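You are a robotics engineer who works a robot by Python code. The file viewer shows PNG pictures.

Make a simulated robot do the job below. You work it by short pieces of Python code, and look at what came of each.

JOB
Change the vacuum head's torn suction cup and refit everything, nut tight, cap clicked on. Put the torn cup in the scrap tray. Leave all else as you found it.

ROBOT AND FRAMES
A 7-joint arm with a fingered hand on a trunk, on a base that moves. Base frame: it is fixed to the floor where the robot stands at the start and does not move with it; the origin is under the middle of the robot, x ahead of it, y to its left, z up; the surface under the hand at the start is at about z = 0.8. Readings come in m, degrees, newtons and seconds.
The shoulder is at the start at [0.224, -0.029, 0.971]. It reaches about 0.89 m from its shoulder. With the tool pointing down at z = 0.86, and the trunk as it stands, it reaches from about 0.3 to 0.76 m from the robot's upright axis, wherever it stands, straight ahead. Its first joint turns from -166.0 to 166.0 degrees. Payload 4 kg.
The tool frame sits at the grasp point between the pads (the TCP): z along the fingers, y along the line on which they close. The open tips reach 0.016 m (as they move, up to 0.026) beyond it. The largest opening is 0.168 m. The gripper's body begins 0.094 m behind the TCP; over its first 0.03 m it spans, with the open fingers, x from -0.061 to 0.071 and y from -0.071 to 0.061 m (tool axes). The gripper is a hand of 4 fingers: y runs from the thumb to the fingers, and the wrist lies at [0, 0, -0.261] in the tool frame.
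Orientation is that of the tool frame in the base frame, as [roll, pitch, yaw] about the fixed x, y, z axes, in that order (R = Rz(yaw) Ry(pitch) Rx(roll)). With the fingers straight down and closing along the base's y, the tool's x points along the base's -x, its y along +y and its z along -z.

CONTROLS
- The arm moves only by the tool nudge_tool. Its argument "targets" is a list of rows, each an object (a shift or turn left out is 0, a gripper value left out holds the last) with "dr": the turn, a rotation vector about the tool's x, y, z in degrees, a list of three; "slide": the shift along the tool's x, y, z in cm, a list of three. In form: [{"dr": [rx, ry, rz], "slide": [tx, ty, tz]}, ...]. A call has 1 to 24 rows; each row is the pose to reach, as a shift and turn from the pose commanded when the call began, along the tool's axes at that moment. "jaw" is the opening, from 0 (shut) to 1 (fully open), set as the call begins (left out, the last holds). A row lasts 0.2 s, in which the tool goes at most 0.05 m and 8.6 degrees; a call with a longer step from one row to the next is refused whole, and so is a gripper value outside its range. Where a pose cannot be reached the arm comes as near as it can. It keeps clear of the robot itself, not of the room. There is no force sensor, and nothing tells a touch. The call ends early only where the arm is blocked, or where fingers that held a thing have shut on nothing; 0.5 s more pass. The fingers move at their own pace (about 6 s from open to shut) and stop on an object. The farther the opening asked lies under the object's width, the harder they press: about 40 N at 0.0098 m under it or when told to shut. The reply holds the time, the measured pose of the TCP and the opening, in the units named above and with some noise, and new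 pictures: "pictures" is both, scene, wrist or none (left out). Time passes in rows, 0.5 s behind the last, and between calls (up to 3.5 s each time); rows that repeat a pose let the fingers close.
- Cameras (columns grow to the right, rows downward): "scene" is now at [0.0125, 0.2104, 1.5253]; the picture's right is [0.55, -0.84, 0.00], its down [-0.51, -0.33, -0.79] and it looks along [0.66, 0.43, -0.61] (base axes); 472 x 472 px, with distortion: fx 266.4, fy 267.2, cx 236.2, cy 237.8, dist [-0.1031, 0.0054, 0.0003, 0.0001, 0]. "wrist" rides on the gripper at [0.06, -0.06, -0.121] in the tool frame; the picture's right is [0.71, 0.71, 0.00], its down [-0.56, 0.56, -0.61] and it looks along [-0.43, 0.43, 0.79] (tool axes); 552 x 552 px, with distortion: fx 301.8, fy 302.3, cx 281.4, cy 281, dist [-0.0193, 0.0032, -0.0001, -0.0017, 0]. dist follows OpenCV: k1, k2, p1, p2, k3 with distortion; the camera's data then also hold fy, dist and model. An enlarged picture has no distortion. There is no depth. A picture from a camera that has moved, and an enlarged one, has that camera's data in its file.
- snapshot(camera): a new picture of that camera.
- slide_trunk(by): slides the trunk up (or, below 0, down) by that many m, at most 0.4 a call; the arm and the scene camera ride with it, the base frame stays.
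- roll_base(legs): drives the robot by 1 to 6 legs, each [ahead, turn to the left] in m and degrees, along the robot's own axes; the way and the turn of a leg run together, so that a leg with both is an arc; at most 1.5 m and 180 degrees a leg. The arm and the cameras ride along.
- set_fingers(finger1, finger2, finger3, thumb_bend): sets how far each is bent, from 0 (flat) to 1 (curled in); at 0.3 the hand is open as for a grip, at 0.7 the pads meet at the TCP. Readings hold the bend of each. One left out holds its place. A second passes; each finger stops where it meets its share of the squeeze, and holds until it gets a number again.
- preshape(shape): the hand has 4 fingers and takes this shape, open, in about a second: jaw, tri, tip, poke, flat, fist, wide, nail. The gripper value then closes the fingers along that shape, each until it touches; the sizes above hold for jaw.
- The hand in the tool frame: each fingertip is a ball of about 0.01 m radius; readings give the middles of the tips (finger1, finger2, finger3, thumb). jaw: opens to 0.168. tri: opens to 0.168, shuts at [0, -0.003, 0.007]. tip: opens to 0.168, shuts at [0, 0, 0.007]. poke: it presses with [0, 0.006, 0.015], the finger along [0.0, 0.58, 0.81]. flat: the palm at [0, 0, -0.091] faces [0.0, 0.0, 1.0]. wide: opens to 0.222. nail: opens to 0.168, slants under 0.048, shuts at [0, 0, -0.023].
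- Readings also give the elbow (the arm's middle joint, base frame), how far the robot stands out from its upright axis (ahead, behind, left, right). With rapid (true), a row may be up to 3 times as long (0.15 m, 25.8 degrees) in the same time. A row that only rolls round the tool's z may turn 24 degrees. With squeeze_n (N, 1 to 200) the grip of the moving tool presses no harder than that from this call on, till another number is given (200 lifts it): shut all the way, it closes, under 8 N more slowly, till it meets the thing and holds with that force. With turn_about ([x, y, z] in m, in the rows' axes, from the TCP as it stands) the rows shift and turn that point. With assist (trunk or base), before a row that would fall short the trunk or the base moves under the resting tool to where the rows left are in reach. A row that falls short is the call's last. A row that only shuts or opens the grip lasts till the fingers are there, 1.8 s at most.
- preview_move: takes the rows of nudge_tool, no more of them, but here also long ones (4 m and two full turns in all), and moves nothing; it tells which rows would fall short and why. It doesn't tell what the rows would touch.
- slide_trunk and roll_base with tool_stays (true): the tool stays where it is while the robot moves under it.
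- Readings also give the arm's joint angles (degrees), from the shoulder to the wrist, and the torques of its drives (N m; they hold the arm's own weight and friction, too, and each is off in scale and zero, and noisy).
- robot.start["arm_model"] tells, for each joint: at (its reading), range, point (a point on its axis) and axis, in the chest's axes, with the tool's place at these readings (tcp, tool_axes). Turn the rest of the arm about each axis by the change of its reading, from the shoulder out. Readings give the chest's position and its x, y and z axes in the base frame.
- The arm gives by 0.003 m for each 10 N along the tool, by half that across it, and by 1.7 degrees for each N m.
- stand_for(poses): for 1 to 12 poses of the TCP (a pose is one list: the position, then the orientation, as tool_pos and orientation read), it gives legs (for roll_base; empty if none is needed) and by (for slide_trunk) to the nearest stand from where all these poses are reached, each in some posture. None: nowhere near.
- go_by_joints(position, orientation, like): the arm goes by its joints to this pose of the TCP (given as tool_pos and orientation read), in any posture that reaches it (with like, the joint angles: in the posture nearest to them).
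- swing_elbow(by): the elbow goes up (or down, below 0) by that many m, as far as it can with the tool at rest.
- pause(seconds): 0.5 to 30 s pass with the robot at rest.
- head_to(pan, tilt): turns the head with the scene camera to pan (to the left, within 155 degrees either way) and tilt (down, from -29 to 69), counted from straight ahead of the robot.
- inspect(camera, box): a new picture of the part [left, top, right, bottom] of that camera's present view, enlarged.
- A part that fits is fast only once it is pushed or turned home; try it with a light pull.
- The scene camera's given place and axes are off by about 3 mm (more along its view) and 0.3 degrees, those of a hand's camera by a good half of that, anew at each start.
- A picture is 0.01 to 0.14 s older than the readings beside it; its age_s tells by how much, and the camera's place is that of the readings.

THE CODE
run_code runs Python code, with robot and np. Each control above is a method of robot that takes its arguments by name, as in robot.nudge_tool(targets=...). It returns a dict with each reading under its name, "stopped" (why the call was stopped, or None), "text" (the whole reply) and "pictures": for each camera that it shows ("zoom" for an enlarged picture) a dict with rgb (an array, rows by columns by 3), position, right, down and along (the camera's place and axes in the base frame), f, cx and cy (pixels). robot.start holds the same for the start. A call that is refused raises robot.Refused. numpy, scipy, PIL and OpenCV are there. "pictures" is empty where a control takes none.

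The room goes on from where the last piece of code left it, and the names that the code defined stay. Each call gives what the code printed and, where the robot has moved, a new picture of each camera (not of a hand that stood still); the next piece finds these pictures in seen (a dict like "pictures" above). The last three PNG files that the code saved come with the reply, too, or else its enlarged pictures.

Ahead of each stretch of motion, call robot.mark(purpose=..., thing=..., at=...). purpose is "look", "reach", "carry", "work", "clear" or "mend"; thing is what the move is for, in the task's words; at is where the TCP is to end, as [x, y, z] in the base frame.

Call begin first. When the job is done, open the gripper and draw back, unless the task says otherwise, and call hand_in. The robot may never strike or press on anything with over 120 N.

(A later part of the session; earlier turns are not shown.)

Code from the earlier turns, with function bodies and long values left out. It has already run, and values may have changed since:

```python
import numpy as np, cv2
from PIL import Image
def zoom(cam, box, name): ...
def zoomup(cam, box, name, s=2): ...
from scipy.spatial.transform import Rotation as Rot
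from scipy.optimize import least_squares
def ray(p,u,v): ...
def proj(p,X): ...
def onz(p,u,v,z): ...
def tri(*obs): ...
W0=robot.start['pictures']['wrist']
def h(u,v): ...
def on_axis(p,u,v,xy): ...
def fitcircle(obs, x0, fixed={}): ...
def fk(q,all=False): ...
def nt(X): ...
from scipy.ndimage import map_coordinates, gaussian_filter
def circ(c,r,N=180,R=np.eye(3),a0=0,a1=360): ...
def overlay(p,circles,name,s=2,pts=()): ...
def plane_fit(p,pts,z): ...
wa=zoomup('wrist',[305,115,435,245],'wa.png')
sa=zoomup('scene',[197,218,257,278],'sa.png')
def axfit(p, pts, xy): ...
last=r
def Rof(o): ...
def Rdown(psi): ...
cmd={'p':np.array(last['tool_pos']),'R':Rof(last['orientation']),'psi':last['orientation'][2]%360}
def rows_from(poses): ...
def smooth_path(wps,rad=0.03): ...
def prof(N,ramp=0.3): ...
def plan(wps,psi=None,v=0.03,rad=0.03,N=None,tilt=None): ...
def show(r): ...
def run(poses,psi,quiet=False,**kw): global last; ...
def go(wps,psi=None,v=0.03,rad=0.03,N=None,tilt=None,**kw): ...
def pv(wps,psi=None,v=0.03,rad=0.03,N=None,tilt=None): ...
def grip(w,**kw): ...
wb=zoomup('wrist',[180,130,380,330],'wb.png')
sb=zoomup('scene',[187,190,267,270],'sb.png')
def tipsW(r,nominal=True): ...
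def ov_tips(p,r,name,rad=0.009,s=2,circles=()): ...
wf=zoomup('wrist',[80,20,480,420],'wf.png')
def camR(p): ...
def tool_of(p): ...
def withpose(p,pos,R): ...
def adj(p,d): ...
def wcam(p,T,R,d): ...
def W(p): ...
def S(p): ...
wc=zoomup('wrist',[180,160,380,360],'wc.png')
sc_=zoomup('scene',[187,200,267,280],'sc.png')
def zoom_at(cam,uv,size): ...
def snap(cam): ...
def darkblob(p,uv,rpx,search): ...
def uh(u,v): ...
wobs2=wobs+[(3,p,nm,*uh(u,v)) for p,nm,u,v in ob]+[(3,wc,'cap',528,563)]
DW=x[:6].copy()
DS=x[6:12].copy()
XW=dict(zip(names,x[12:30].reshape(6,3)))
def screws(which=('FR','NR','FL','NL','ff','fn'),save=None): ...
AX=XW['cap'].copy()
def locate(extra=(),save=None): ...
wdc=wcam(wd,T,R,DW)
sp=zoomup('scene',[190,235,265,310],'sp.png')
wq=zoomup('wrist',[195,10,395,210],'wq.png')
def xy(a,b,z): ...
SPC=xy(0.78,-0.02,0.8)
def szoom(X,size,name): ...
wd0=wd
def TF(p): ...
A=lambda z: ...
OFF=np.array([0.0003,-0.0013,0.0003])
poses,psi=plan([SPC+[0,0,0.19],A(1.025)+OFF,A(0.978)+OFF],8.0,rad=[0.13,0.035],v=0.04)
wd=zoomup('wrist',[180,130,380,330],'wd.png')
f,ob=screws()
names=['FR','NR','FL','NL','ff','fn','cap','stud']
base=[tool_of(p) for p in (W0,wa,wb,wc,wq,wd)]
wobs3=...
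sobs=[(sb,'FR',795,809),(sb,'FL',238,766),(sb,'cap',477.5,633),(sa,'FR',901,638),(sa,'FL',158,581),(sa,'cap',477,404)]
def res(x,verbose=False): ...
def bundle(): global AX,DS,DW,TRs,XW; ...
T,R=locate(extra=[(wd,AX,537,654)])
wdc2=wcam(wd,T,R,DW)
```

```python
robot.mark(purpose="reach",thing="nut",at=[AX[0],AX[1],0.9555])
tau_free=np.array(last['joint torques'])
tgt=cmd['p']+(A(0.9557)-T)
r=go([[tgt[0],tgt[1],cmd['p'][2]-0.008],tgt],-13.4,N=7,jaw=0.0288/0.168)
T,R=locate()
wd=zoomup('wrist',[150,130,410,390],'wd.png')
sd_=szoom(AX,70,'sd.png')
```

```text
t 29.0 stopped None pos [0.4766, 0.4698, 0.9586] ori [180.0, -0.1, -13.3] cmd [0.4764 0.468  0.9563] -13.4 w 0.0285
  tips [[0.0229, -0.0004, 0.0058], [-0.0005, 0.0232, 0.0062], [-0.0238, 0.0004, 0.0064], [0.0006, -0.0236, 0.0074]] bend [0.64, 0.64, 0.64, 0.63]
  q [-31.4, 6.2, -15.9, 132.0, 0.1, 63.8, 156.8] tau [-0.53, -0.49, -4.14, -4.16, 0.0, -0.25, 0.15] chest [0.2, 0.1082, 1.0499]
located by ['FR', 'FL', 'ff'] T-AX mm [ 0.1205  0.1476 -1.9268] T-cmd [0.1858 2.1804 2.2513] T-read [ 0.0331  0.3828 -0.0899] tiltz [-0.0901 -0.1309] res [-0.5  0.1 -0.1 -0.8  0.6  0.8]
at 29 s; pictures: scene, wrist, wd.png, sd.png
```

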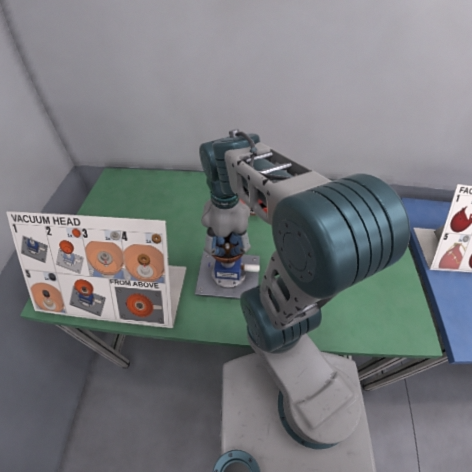

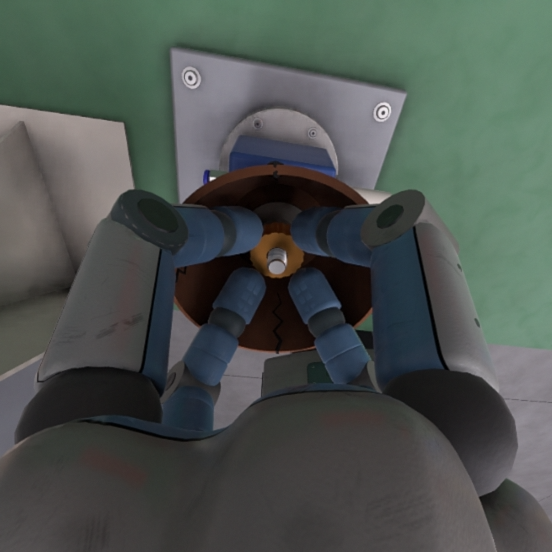

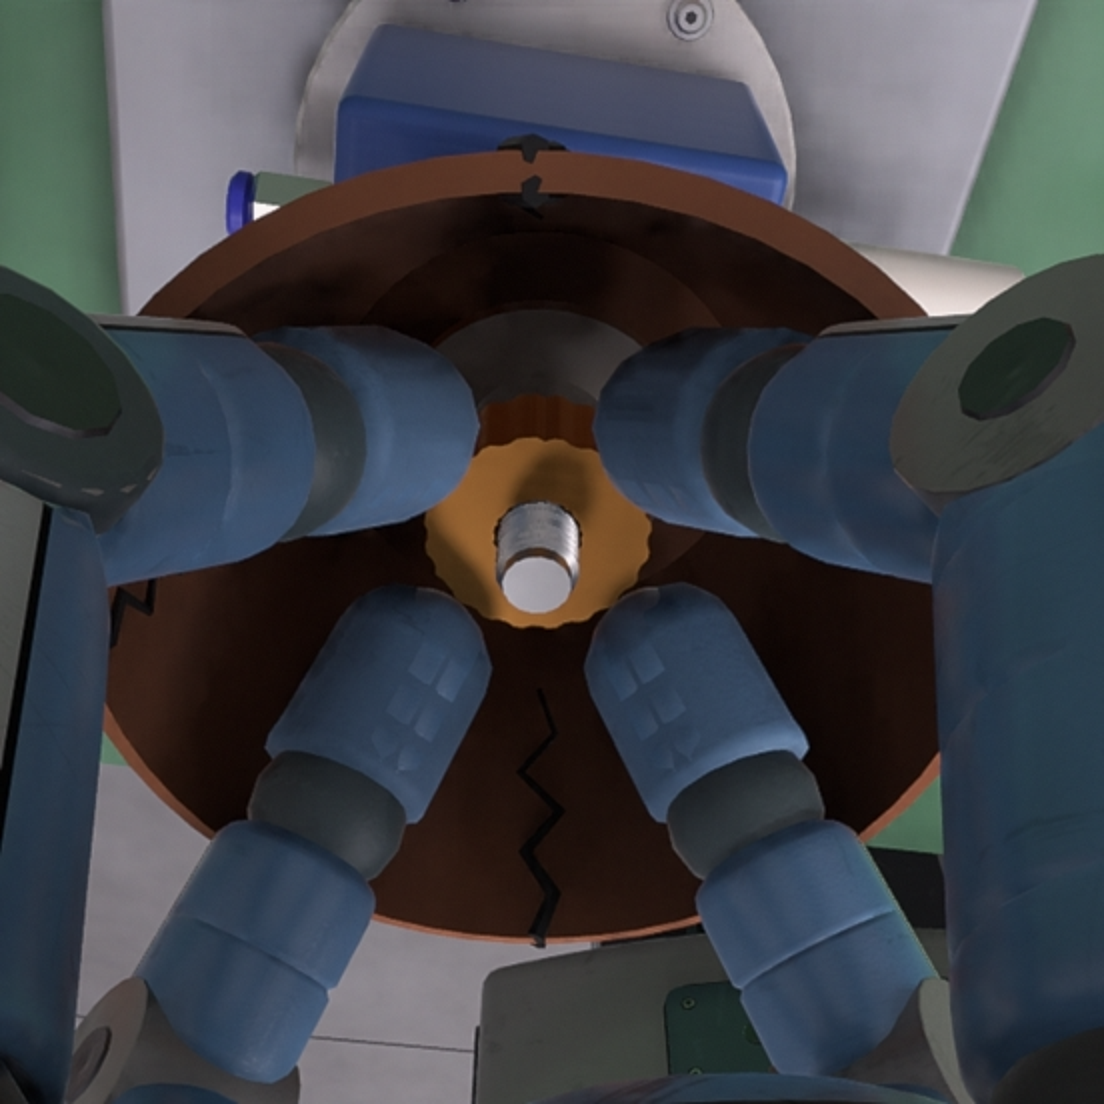

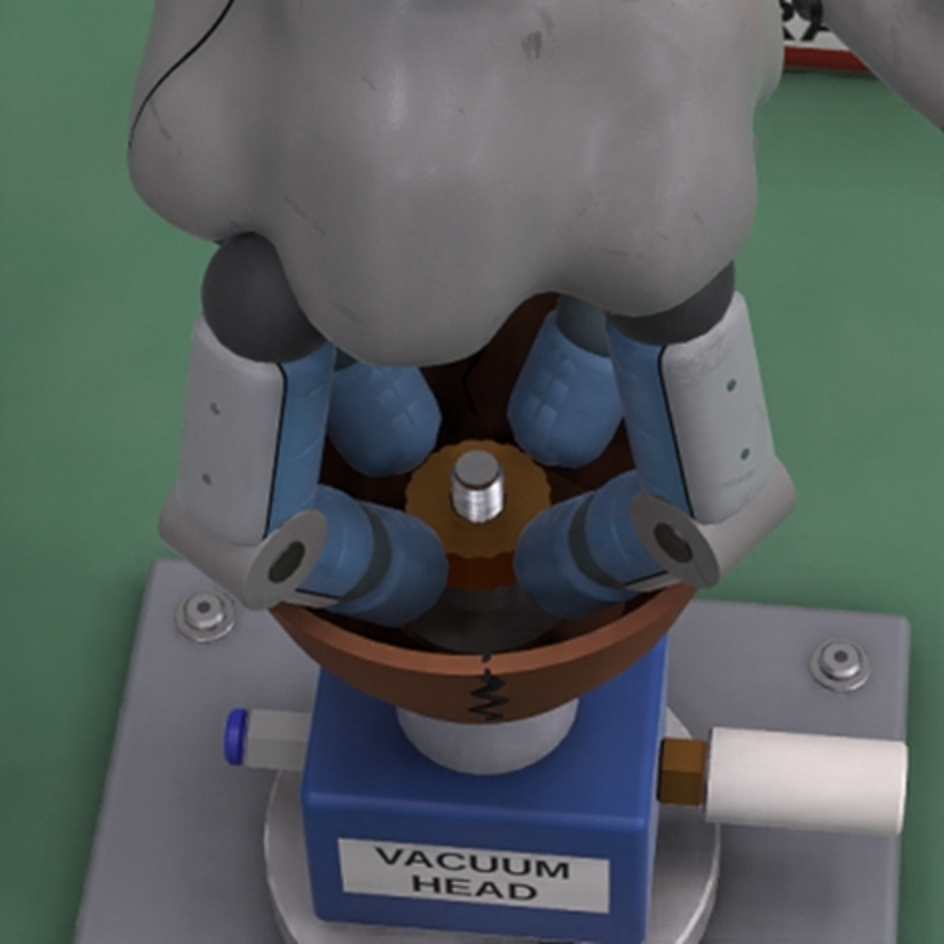

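```python
def nut_phase(pc,z,c=None,rr=0.0137,verbose=True):
    pass
wnut0=zoomup('wrist',[227,205,327,305],'wn0.png');Tn0,Rn0=T.copy(),R.copy()
r=grip(0.0,squeeze_n=30)
T,R=locate()
wd=zoomup('wrist',[150,130,410,390],'wd.png')
sd_=szoom(AX,70,'sd.png')
```

```text
t 30.1 stopped None pos [0.4763, 0.4696, 0.9612] ori [-179.9, 0.0, -13.2] cmd [0.4764 0.468  0.9563] -13.4 w 0.0226
  tips [[0.0132, -0.0001, 0.0032], [0.0001, 0.0133, 0.0028], [-0.0133, -0.0001, 0.0033], [-0.0003, -0.0133, 0.0024]] bend [0.7, 0.7, 0.7, 0.66]
  q [-31.4, 6.2, -16.0, 131.8, 0.1, 64.1, 156.9] tau [0.09, -0.31, -2.27, -3.32, 0.09, -0.07, 0.02] chest [0.1998, 0.108, 1.0499]
located by ['FR', 'FL', 'ff'] T-AX mm [ 0.0143  0.2718 -0.2591] T-cmd [0.0796 2.3046 3.919 ] T-read [ 0.2269  0.707  -1.0222] tiltz [0.0534 0.0836] res [-0.2 -0.7 -0.2  0.2  0.3  0.5]
at 30 s; pictures: scene, wrist, wn0.png, wd.png, sd.png
```

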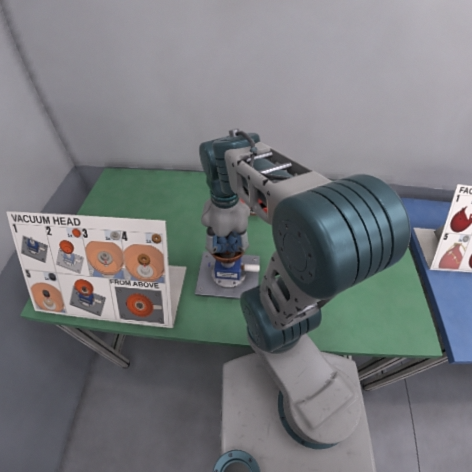

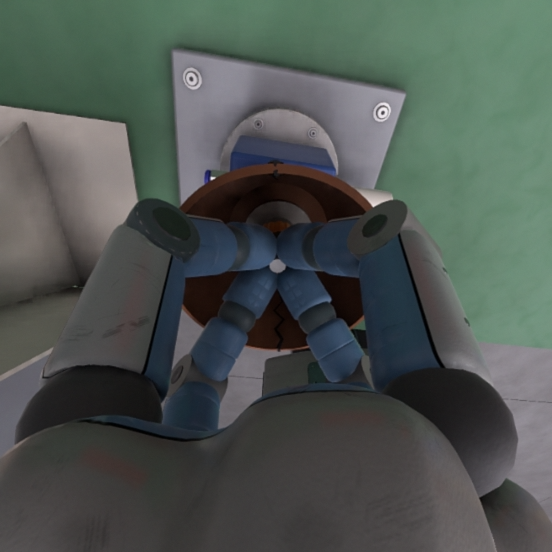

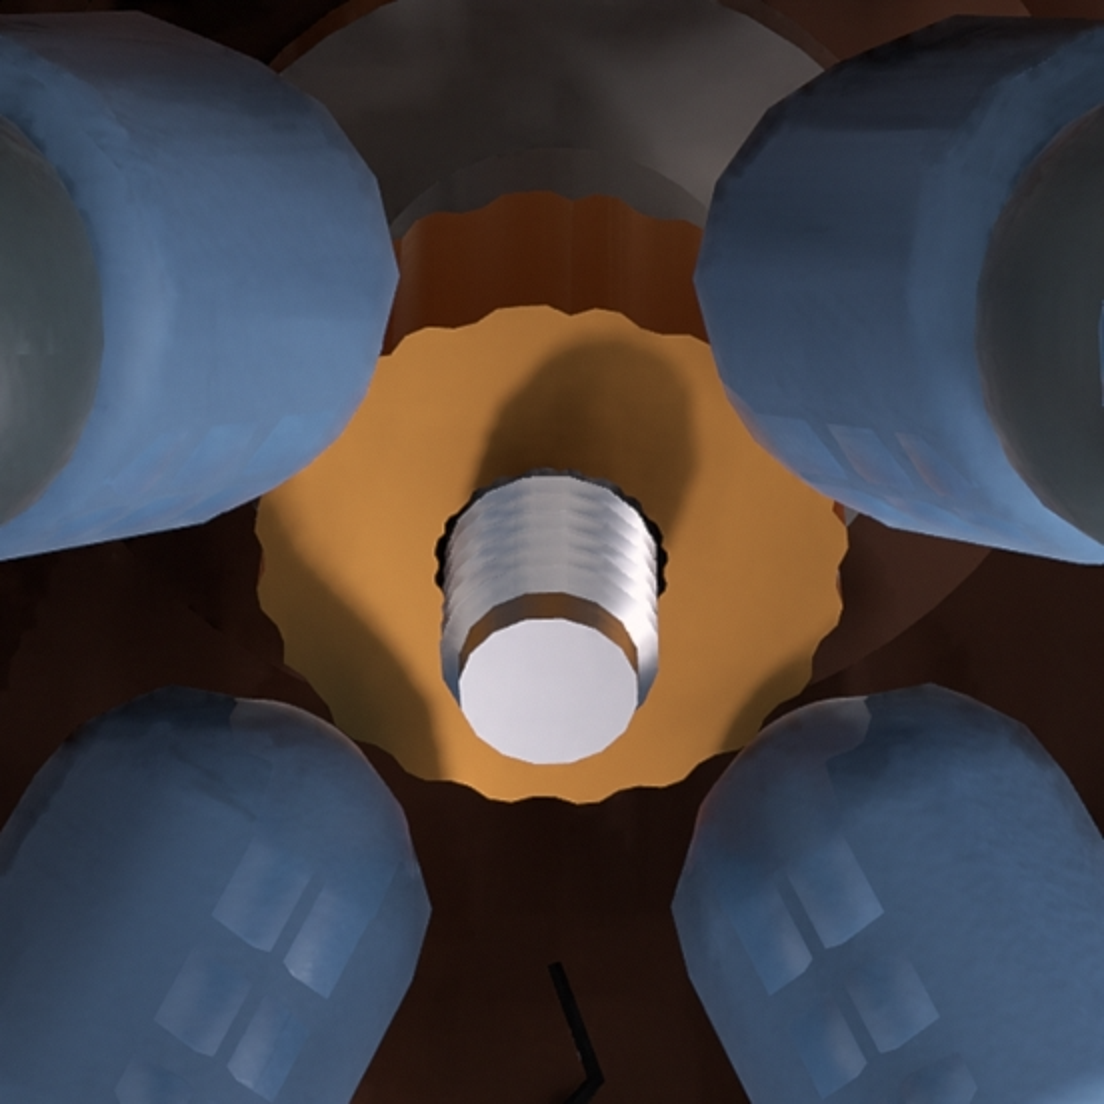

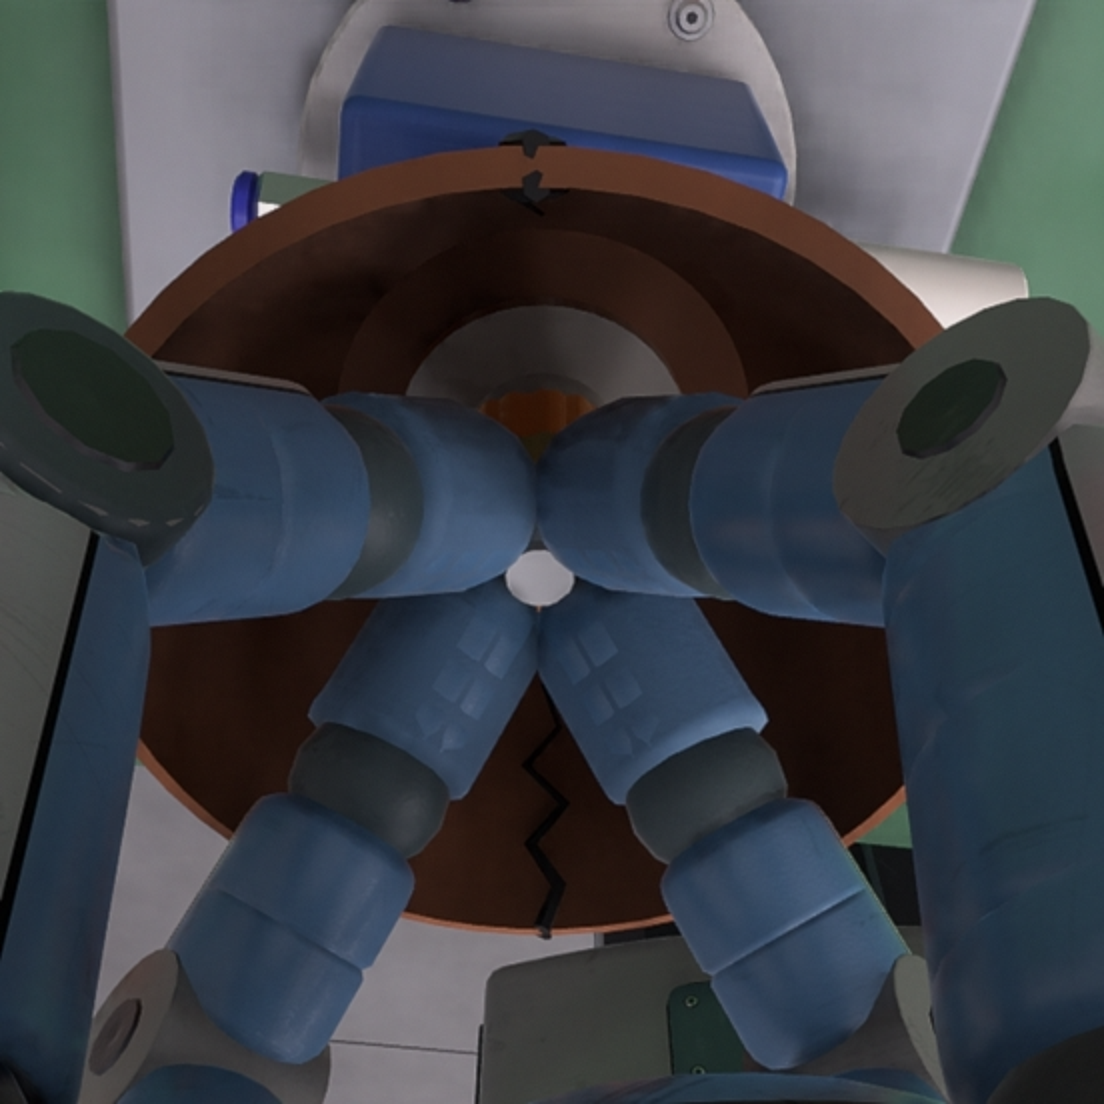

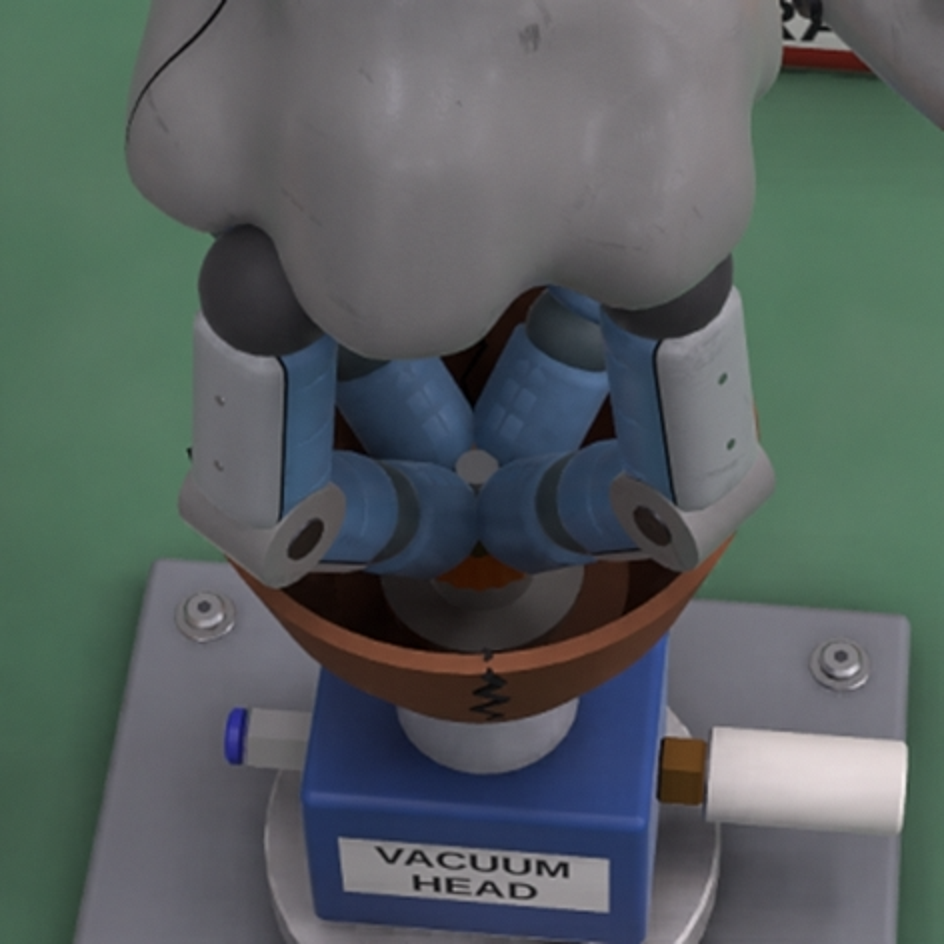

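```python
robot.mark(purpose="mend",thing="nut",at=[AX[0],AX[1],0.9555])
def state(pic=True):
    global T,R,wd
    T,R=locate();ft=np.array(last['fingertips'])
    print('   TCPz %.4f  r_tip %.4f  tipz %.4f  tip world z %.4f'%(T[2],np.linalg.norm(ft[:,:2],axis=1).mean(),ft[:,2].mean(),T[2]-ft[:,2].mean()))
    if pic: wd=zoomup('wrist',[150,130,410,390],'wd.png')
r=grip(0.0288,squeeze_n=5)
state(False)
p0=cmd['p'].copy()
r=run([(p0+[0,0,dz],cmd['R']) for dz in (0,-0.0005,-0.001,-0.002,-0.003)],cmd['psi'],jaw=0.021/0.168,squeeze_n=5)
state()
```

```text
t 31.2 stopped None pos [0.4763, 0.4703, 0.9584] ori [-179.9, 0.1, -13.3] cmd [0.4764 0.468  0.9563] -13.4 w 0.0278
  tips [[0.0248, 0.0, 0.0055], [-0.0001, 0.0227, 0.0054], [-0.0228, 0.0007, 0.0063], [-0.0004, -0.0226, 0.0074]] bend [0.63, 0.64, 0.64, 0.63]
  q [-31.4, 6.3, -15.9, 132.1, 0.0, 63.8, 157.0] tau [0.41, -0.15, -3.67, -4.55, -0.12, -0.12, 0.06] chest [0.2, 0.1083, 1.0498]
located by ['FR', 'FL', 'ff'] T-AX mm [ 0.1398  0.1464 -2.1086] T-cmd [0.2051 2.1792 2.0694] T-read [ 0.3523 -0.1184 -0.0717] tiltz [-0.0959 -0.0129] res [-0.2 -0.1  0.1 -0.3  0.2  0.4]
   TCPz 0.9583  r_tip 0.0232  tipz 0.0062  tip world z 0.9522
t 32.5 stopped None pos [0.4768, 0.4696, 0.9564] ori [-180.0, 0.0, -13.2] cmd [0.4764 0.468  0.9533] -13.4 w 0.0252
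  tips [[0.0208, 0.0006, 0.0056], [-0.0002, 0.0202, 0.0065], [-0.0198, 0.0004, 0.0059], [0.0005, -0.0203, 0.006]] bend [0.65, 0.65, 0.65, 0.64]
  q [-31.4, 6.2, -15.8, 132.4, 0.2, 63.3, 156.8] tau [1.02, 0.38, -3.89, -3.89, 0.19, 0.04, -0.04] chest [0.1999, 0.1083, 1.0499]
located by ['FR', 'FL', 'ff'] T-AX mm [-0.1611  0.1984 -4.2311] T-cmd [-0.0957  2.2312  2.947 ] T-read [-0.4485  0.6336 -0.1941] tiltz [ 0.0591 -0.0828] res [-0.6 -0.1 -0.1 -0.6  0.6  0.7]
   TCPz 0.9562  r_tip 0.0203  tipz 0.0060  tip world z 0.9502
at 33 s; pictures: scene, wrist, wd.png
```

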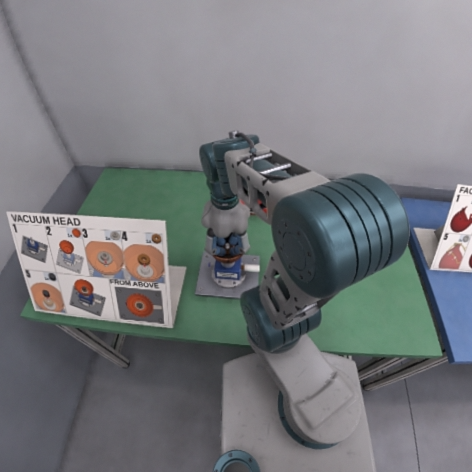

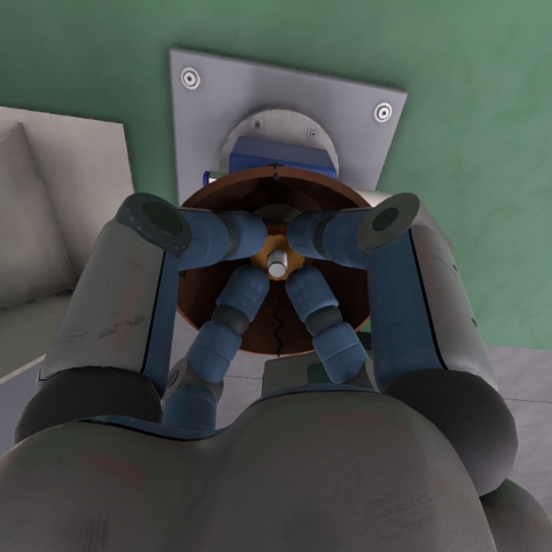

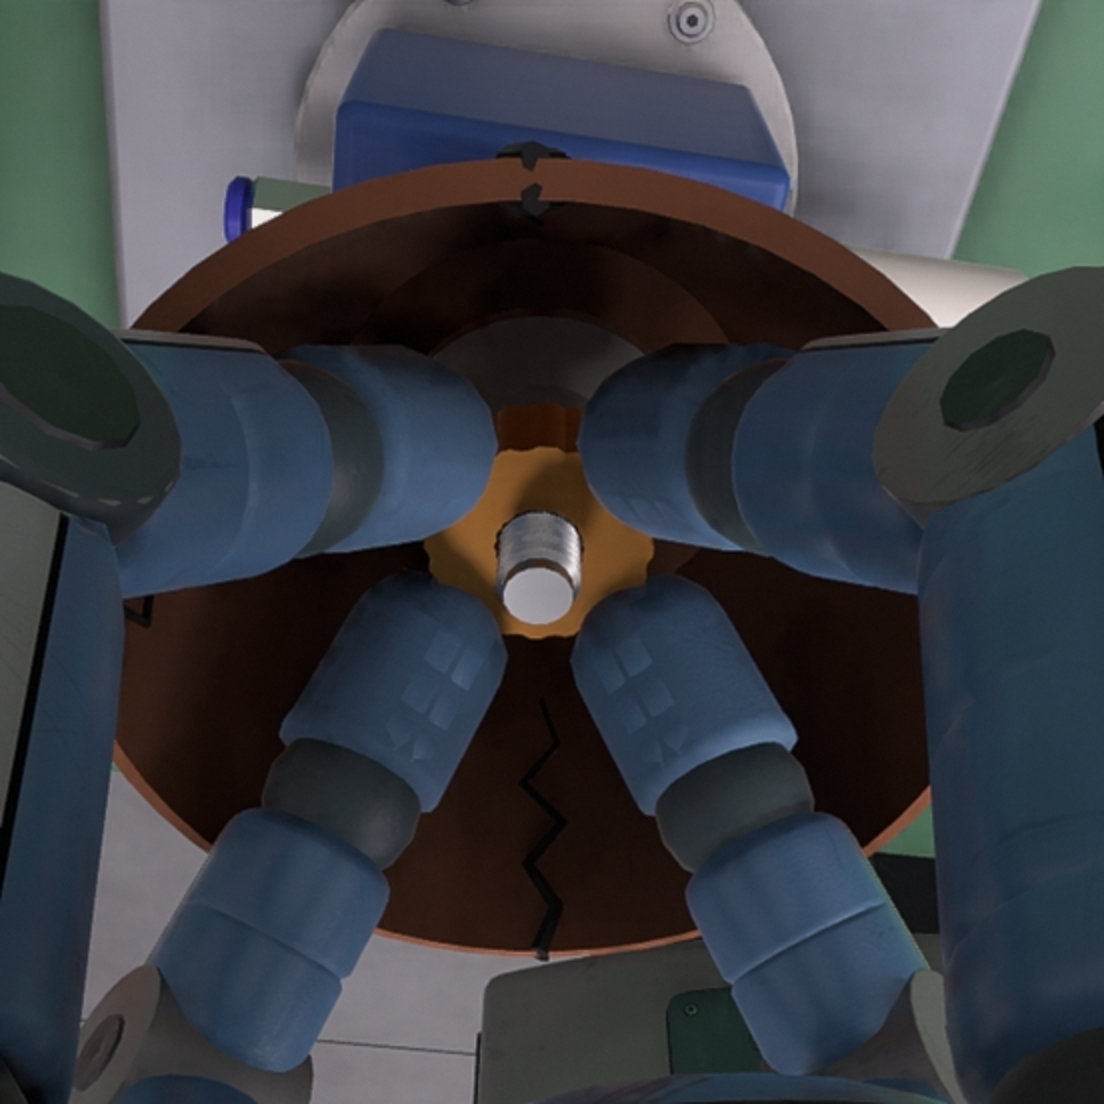

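```python
from scipy.spatial import ConvexHull
pc=TF(wnut0)
sil1=np.array([h(*q) for q in [(1104,18),(945,15),(855,45),(772,108),(715,185),(694,275),(712,370),(755,440),(830,495),(890,525),(1104,563),(1500,630),(1500,22)]])
sil2=np.array([h(*q) for q in [(671,905),(693,815),(760,740),(830,700),(930,684),(1010,720),(1060,780),(1104,860),(1350,1300),(900,1440),(757,1104)]])
def inside(sil,uv):
    E=ConvexHull(sil).equations;return (uv@E[:,:2].T+E[:,2]).max()<1.0
def profile(sil,e,rt=0.0234,zt=0.0065,al=34):
    e=np.array(e,float);a=-e*np.sin(np.radians(al))+np.array([0,0,1])*np.cos(np.radians(al));b=np.cross(a,np.cross(e,[0,0,1]));b/=np.linalg.norm(b);c=np.cross(a,b)
    out=[]
    for s in np.arange(-0.008,0.0111,0.001):
        best=-1
        for rho in np.arange(0,0.012,0.0001):
            if inside(sil,proj(pc,circ(e*rt+[0,0,zt]+a*s,rho,36,np.stack([b,c,a],1)))): best=rho*1000
        out.append(round(best,1))
    return out
print(list(range(-8,12)));print([float(v) for v in profile(sil1,[1,0,0])]);print([float(v) for v in profile(sil2,[0,1,0])])
wn1=zoomup('wrist',[227,215,327,315],'wn1.png')
sd_=szoom(AX-[0,0,0.005],40,'sd.png')
```

```text
[-8, -7, -6, -5, -4, -3, -2, -1, 0, 1, 2, 3, 4, 5, 6, 7, 8, 9, 10, 11]
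[10.7, 10.8, 10.8, 10.8, 10.9, 10.7, 10.6, 10.4, 10.1, 9.8, 9.5, 9.2, 8.8, 8.4, 8.1, 7.7, 7.2, 6.7, 6.3, 5.8]
[9.7, 9.7, 9.7, 9.7, 9.7, 9.7, 9.7, 9.7, 9.6, 9.4, 9.2, 9.0, 8.4, 7.7, 6.7, 5.0, 3.0, 0.9, -1.0, -1.0]
at 33 s; pictures: wn1.png, sd.png
```

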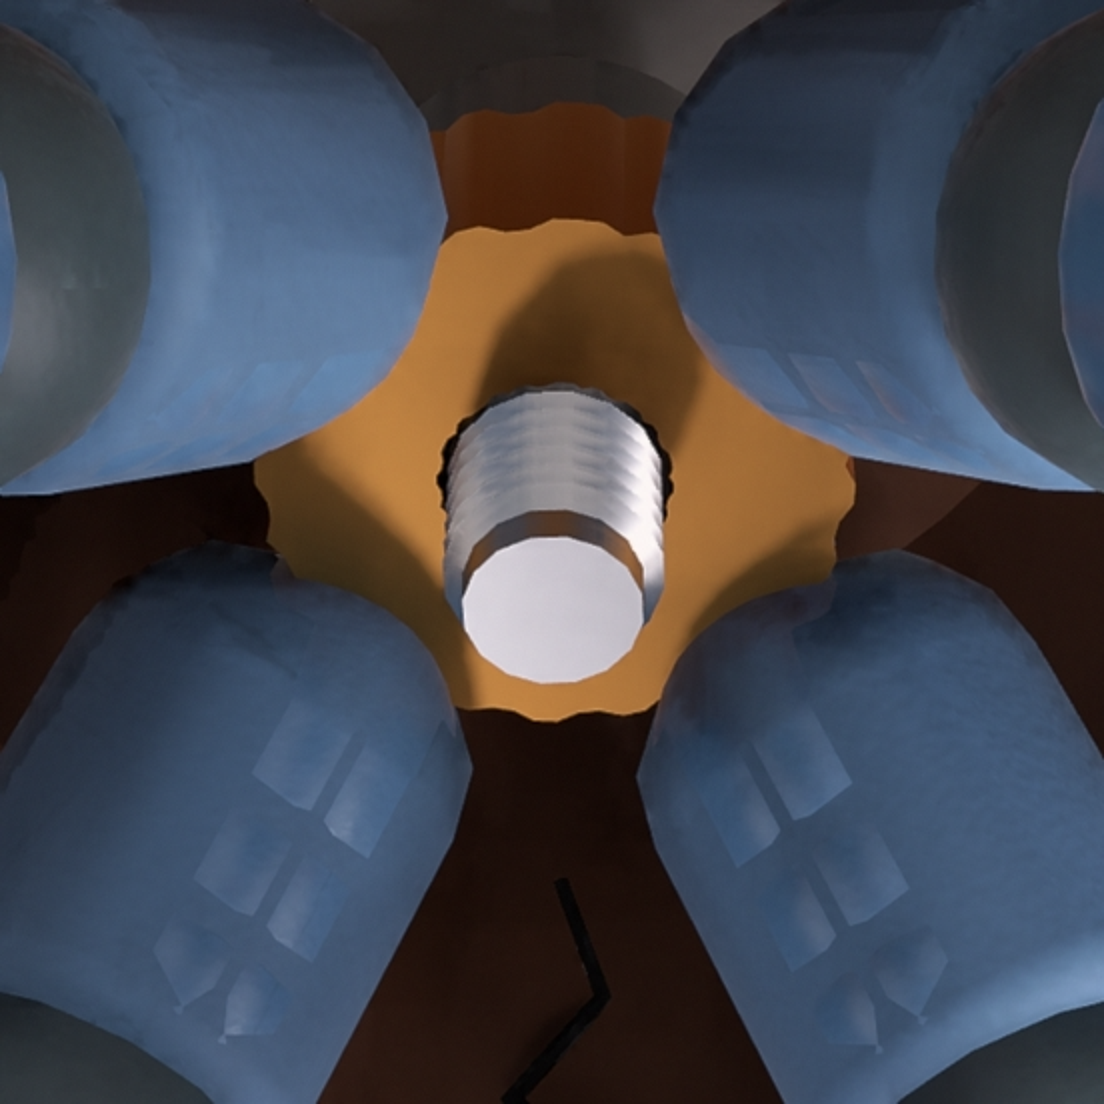

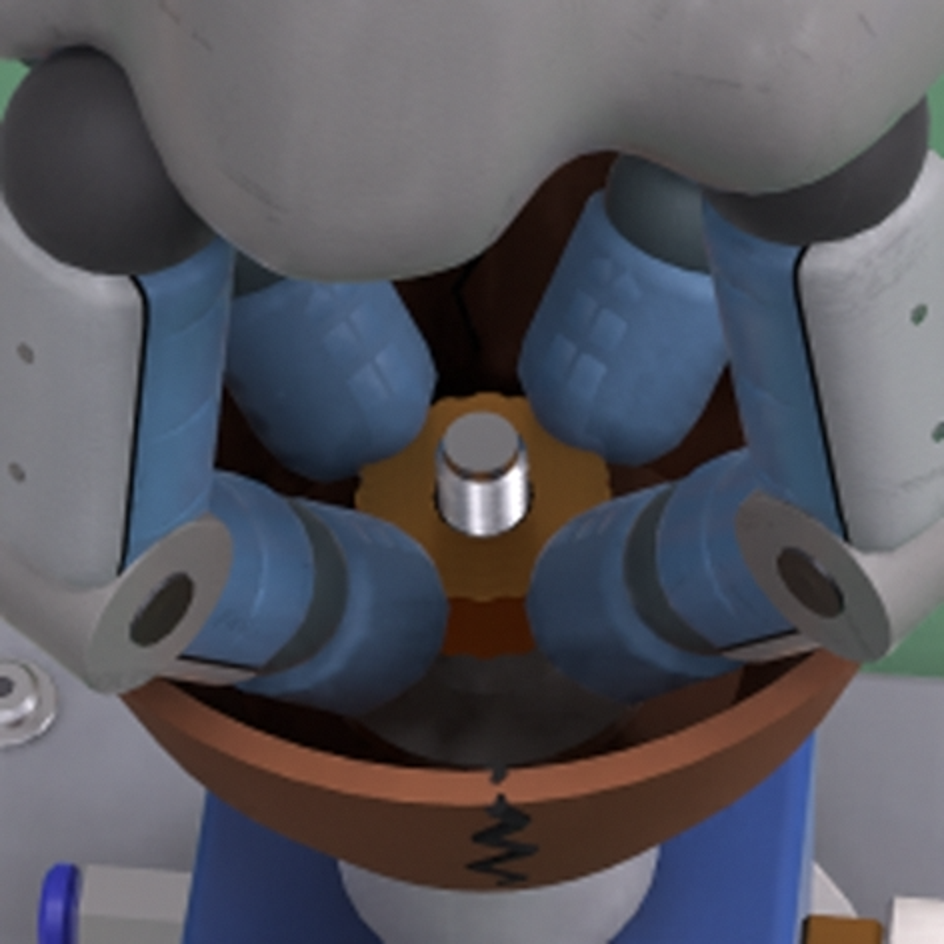

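```python
def topview(pc,z,half=0.018,N=360,c=None):
    c=AX if c is None else c
    g=np.linspace(-half,half,N);X,Y=np.meshgrid(g,-g)
    uv=proj(pc,np.stack([c[0]+X.ravel(),c[1]+Y.ravel(),np.full(X.size,z)],1))
    im=cv2.remap(pc['rgb'],uv[:,0].reshape(N,N).astype(np.float32),uv[:,1].reshape(N,N).astype(np.float32),cv2.INTER_CUBIC)
    return im
def bright(im,g=0.6): return (255*(im/255.)**g).astype(np.uint8)
def marks(im):
    im=bright(im).copy();N=im.shape[0];cv2.line(im,(N//2,0),(N//2,N),(0,255,255),1);cv2.line(im,(0,N//2),(N,N//2),(0,255,255),1);return im
views=[wdc,wdc2,wcam(wnut0,Tn0,Rn0,DW),wcam(wn1,T,R,DW)]
ims=[marks(topview(v,0.9506,N=500)) for v in views]
Image.fromarray(np.vstack([np.hstack(ims[:2]),np.hstack(ims[2:])])).save('top.png')
```

```text
at 33 s; pictures: top.png
```

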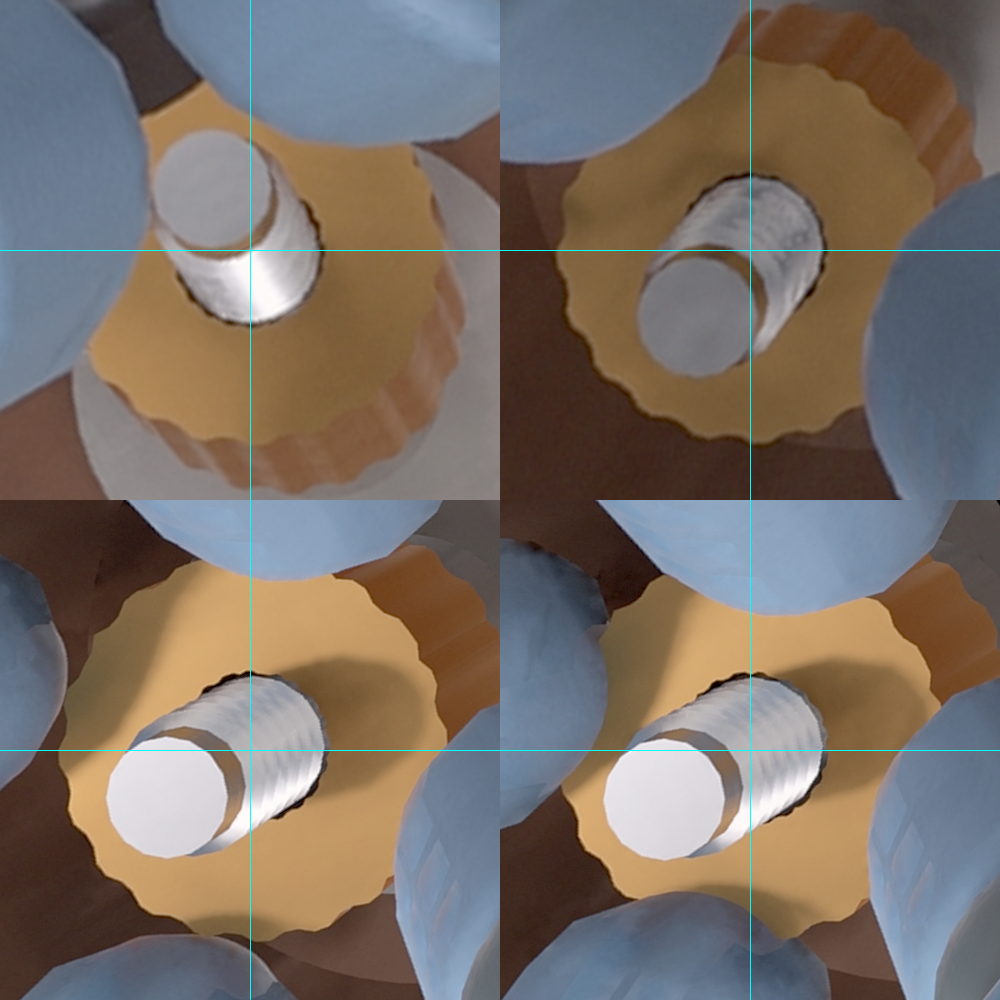

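```python
def turn(dpsi,dz=0,step=15,hold=0,dxy=(0,0),**kw):
    N=3
    while np.diff(np.r_[0,prof(N,0.2)]).max()*abs(dpsi)>step and N<24-hold: N+=1
    s=np.r_[np.zeros(hold),prof(N,0.2)]
    poses=[(cmd['p']+np.array([dxy[0],dxy[1],dz])*a,cmd['R']@Rot.from_euler('z',-dpsi*a,degrees=True).as_matrix()) for a in s]
    return run(poses,cmd['psi']+dpsi,**kw)
def nutlook(z,name='top.png'):
    global wn,wnc
    uv=proj(wcam(snap('wrist'),T,R,DW),A(z))[0];wn=zoom_at('wrist',uv,100);wnc=wcam(wn,T,R,DW)
    s=zoom_at('scene',proj(S(snap('scene')),A(z))[0],48)
    Image.fromarray(np.hstack([marks(topview(wnc,z,N=600)),cv2.resize(bright(s['rgb'],0.8),(600,600),interpolation=cv2.INTER_CUBIC)])).save(name)
    Image.fromarray(bright(wn['rgb'],0.8)).resize((1104,1104),Image.BICUBIC).save('wn.png')
    return s
robot.mark(purpose="work",thing="nut",at=[AX[0],AX[1],0.956])
r=turn(99,step=12,hold=1,jaw=0.021/0.168,squeeze_n=10)
state(False)
s_=nutlook(0.9506)
```

```text
t 35.2 stopped None pos [0.4772, 0.4692, 0.9564] ori [180.0, 0.0, 85.4] cmd [0.4764 0.468  0.9533] 85.6 w 0.0257
  tips [[0.0194, -0.0001, 0.0058], [-0.0002, 0.0202, 0.0065], [-0.0195, -0.0003, 0.0051], [0.0005, -0.0203, 0.006]] bend [0.65, 0.66, 0.66, 0.64]
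  q [-15.4, -20.6, -14.4, 131.1, 0.0, 63.4, 69.1] tau [0.25, -0.68, -2.96, -3.74, -0.24, 0.01, -0.03] chest [0.2001, 0.108, 1.0492]
located by ['FL', 'NL'] T-AX mm [-0.1683 -0.3186 -4.3341] T-cmd [-0.1029  1.7143  2.844 ] T-read [-0.8557  0.5167 -0.2971] tiltz [0.0525 0.0296] res [-0.1  0.5  0.1 -0.4]
   TCPz 0.9561  r_tip 0.0199  tipz 0.0058  tip world z 0.9503
at 35 s; pictures: scene, wrist, top.png, wn.png
```

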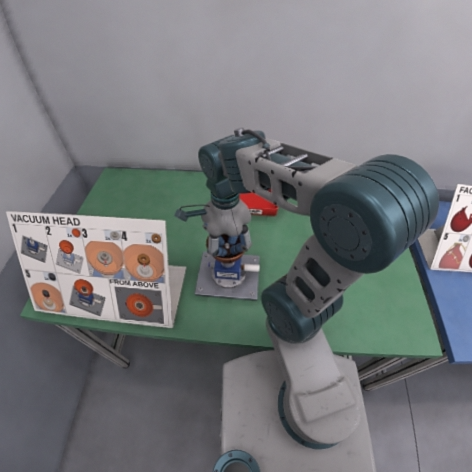

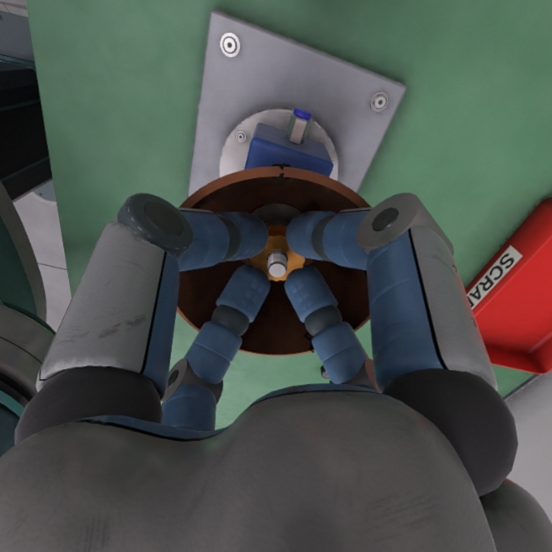

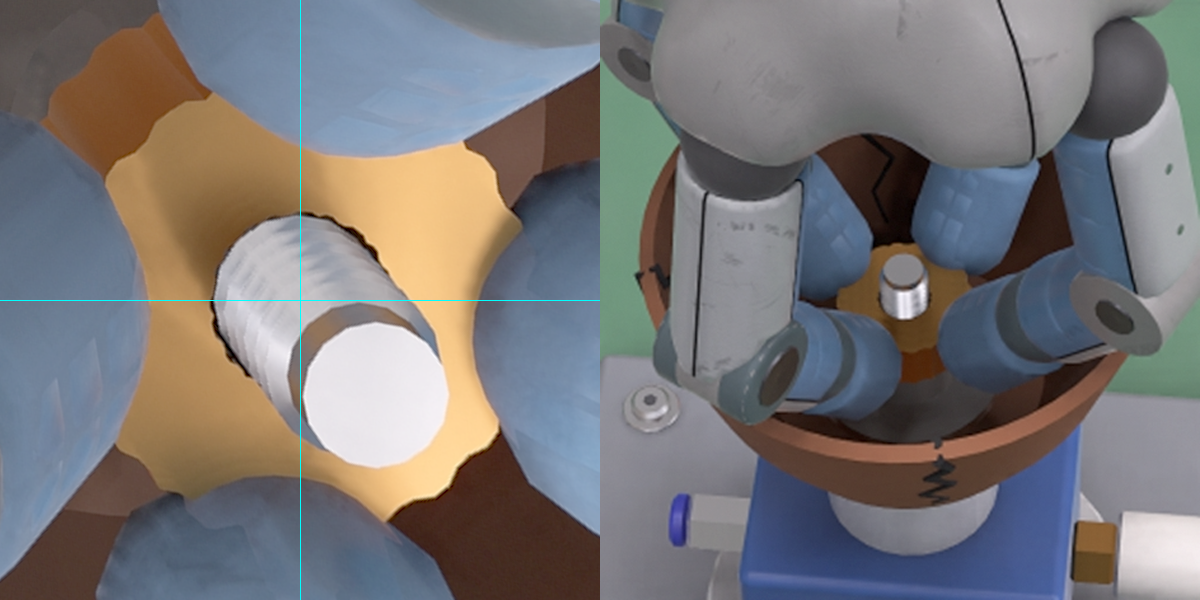

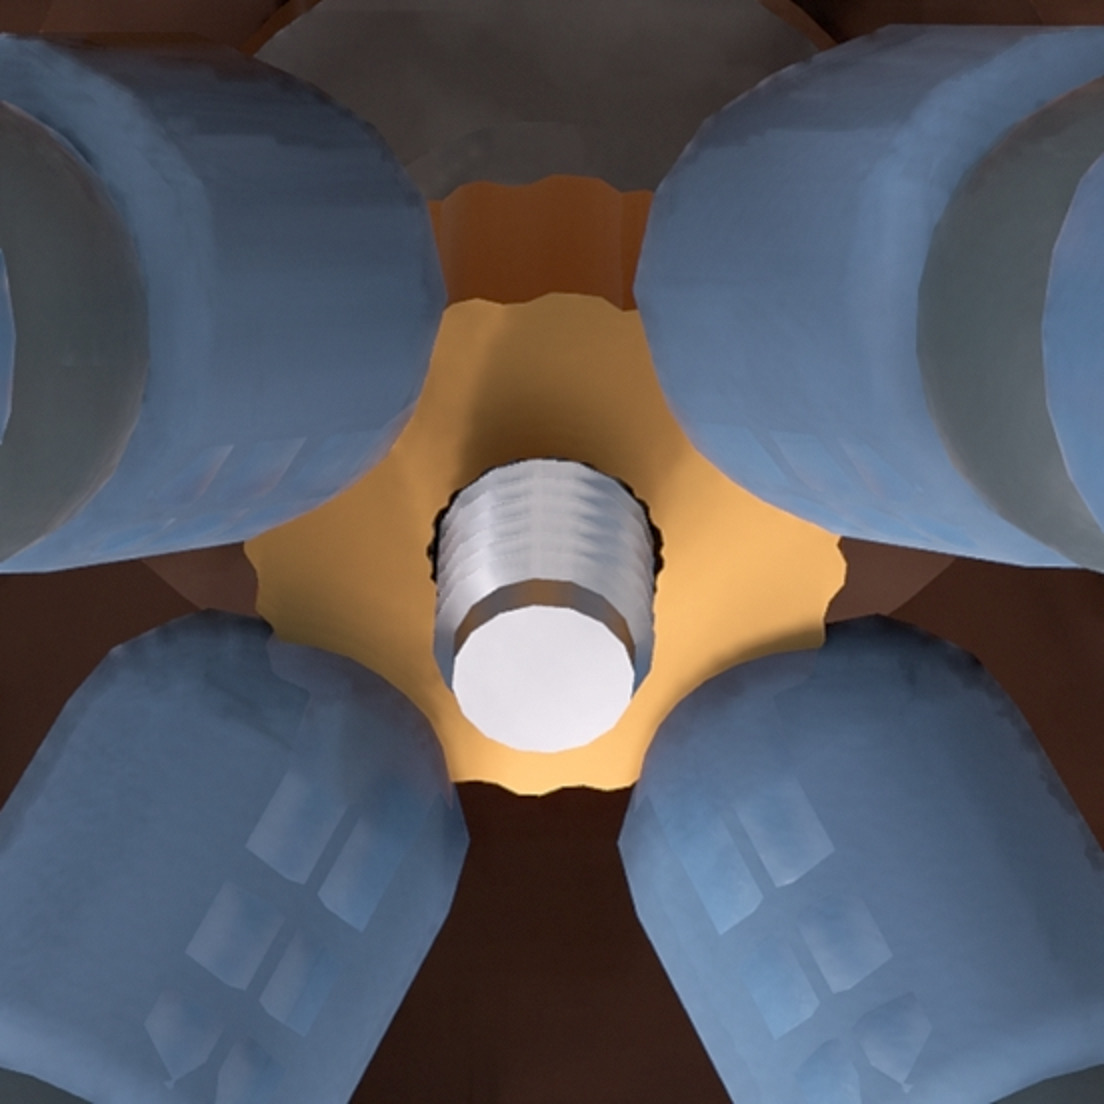

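```python
def nutfit(pc,z0,sectors=(0,90,180,270),hw=11,c0=None,verbose=True):
    c0=AX if c0 is None else c0
    v=pc['position'][:2]-c0[:2];az=np.arctan2(v[1],v[0]);im=gaussian_filter(pc['rgb'].astype(float),(0.8,0.8,0))
    yel=im[...,1]+0.3*im[...,0]-0.9*im[...,2]
    pts=[]
    for s in sectors:
        for a in np.radians(np.linspace(s-hw,s+hw,31))+az:
            rr=np.linspace(0.0115,0.016,181);uv=proj(pc,np.stack([c0[0]+rr*np.cos(a),c0[1]+rr*np.sin(a),z0+0*rr],1))
            g=map_coordinates(yel,[uv[:,1],uv[:,0]],order=1);b=map_coordinates(im[...,2]-im[...,0],[uv[:,1],uv[:,0]],order=1)
            d=gaussian_filter(np.gradient(g),2);i=d.argmin()
            if 10<i<165 and b[min(i+10,180)]<5: pts.append(uv[i])
    best=None
    w=np.array([-np.sin(az),np.cos(az)])
    rays=np.array([ray(pc,*q)[1] for q in pts]);o=pc['position']
    for ph in np.radians(np.arange(0,18,3.)):
        def f(x):
            P=(o+rays*((x[0]-o[2])/rays[:,2])[:,None])[:,:2]-c0[:2]-w*x[1];th=np.arctan2(P[:,1],P[:,0])
            return (np.linalg.norm(P,axis=1)-x[3]-0.00022*np.cos(20*(th-x[2])))*1000
        s=least_squares(f,[z0,0,ph,0.0137],x_scale=[1e-3,1e-3,0.05,1e-3],loss='soft_l1',f_scale=0.05)
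        if best is None or s.cost<best.cost: best=s
    x=best.x
    if verbose: print('   nut top z %.5f side %.2f mm phase %.1f r %.5f n %d med %.3f'%(x[0],x[1]*1000,np.degrees(x[2])%18,x[3],len(pts),np.median(abs(best.fun))))
    return x
for v in views[2:]+[wnc]: nutfit(v,0.9506)
r=turn(252,dz=0.002,step=18)
state(False)
s_=nutlook(0.952);nutfit(wnc,0.952)
```

```text
nut top z 0.95014 side 0.07 mm phase 2.7 r 0.01387 n 124 med 0.031
   nut top z 0.95032 side 0.03 mm phase 11.3 r 0.01380 n 114 med 0.053
   nut top z 0.95098 side 0.03 mm phase 0.5 r 0.01376 n 103 med 0.041
t 39.2 stopped None pos [0.4759, 0.4695, 0.9576] ori [-179.6, 0.2, -22.6] cmd [0.4764 0.468  0.9553] 337.6 w 0.0249
  tips [[0.0194, -0.0001, 0.0058], [-0.0002, 0.0202, 0.0065], [-0.0184, -0.0004, 0.0062], [0.0005, -0.0203, 0.006]] bend [0.65, 0.66, 0.66, 0.64]
  q [13.4, -62.6, -2.6, 119.2, -0.1, 63.2, -169.6] tau [0.15, -0.16, -6.31, -3.93, -0.03, -0.28, -0.01] chest [0.1999, 0.1081, 1.0492]
located by ['FR', 'FL', 'ff'] T-AX mm [-0.1113  0.172  -2.9997] T-cmd [-0.046   2.2049  2.1784] T-read [ 0.5012  0.7073 -0.1627] tiltz [0.0026 0.2874] res [-0.6 -0.3  0.1 -0.2  0.5  0.5]
   TCPz 0.9574  r_tip 0.0196  tipz 0.0061  tip world z 0.9513
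   nut top z 0.95189 side -0.10 mm phase 0.5 r 0.01377 n 107 med 0.049
at 39 s; pictures: scene, wrist, top.png, wn.png
```

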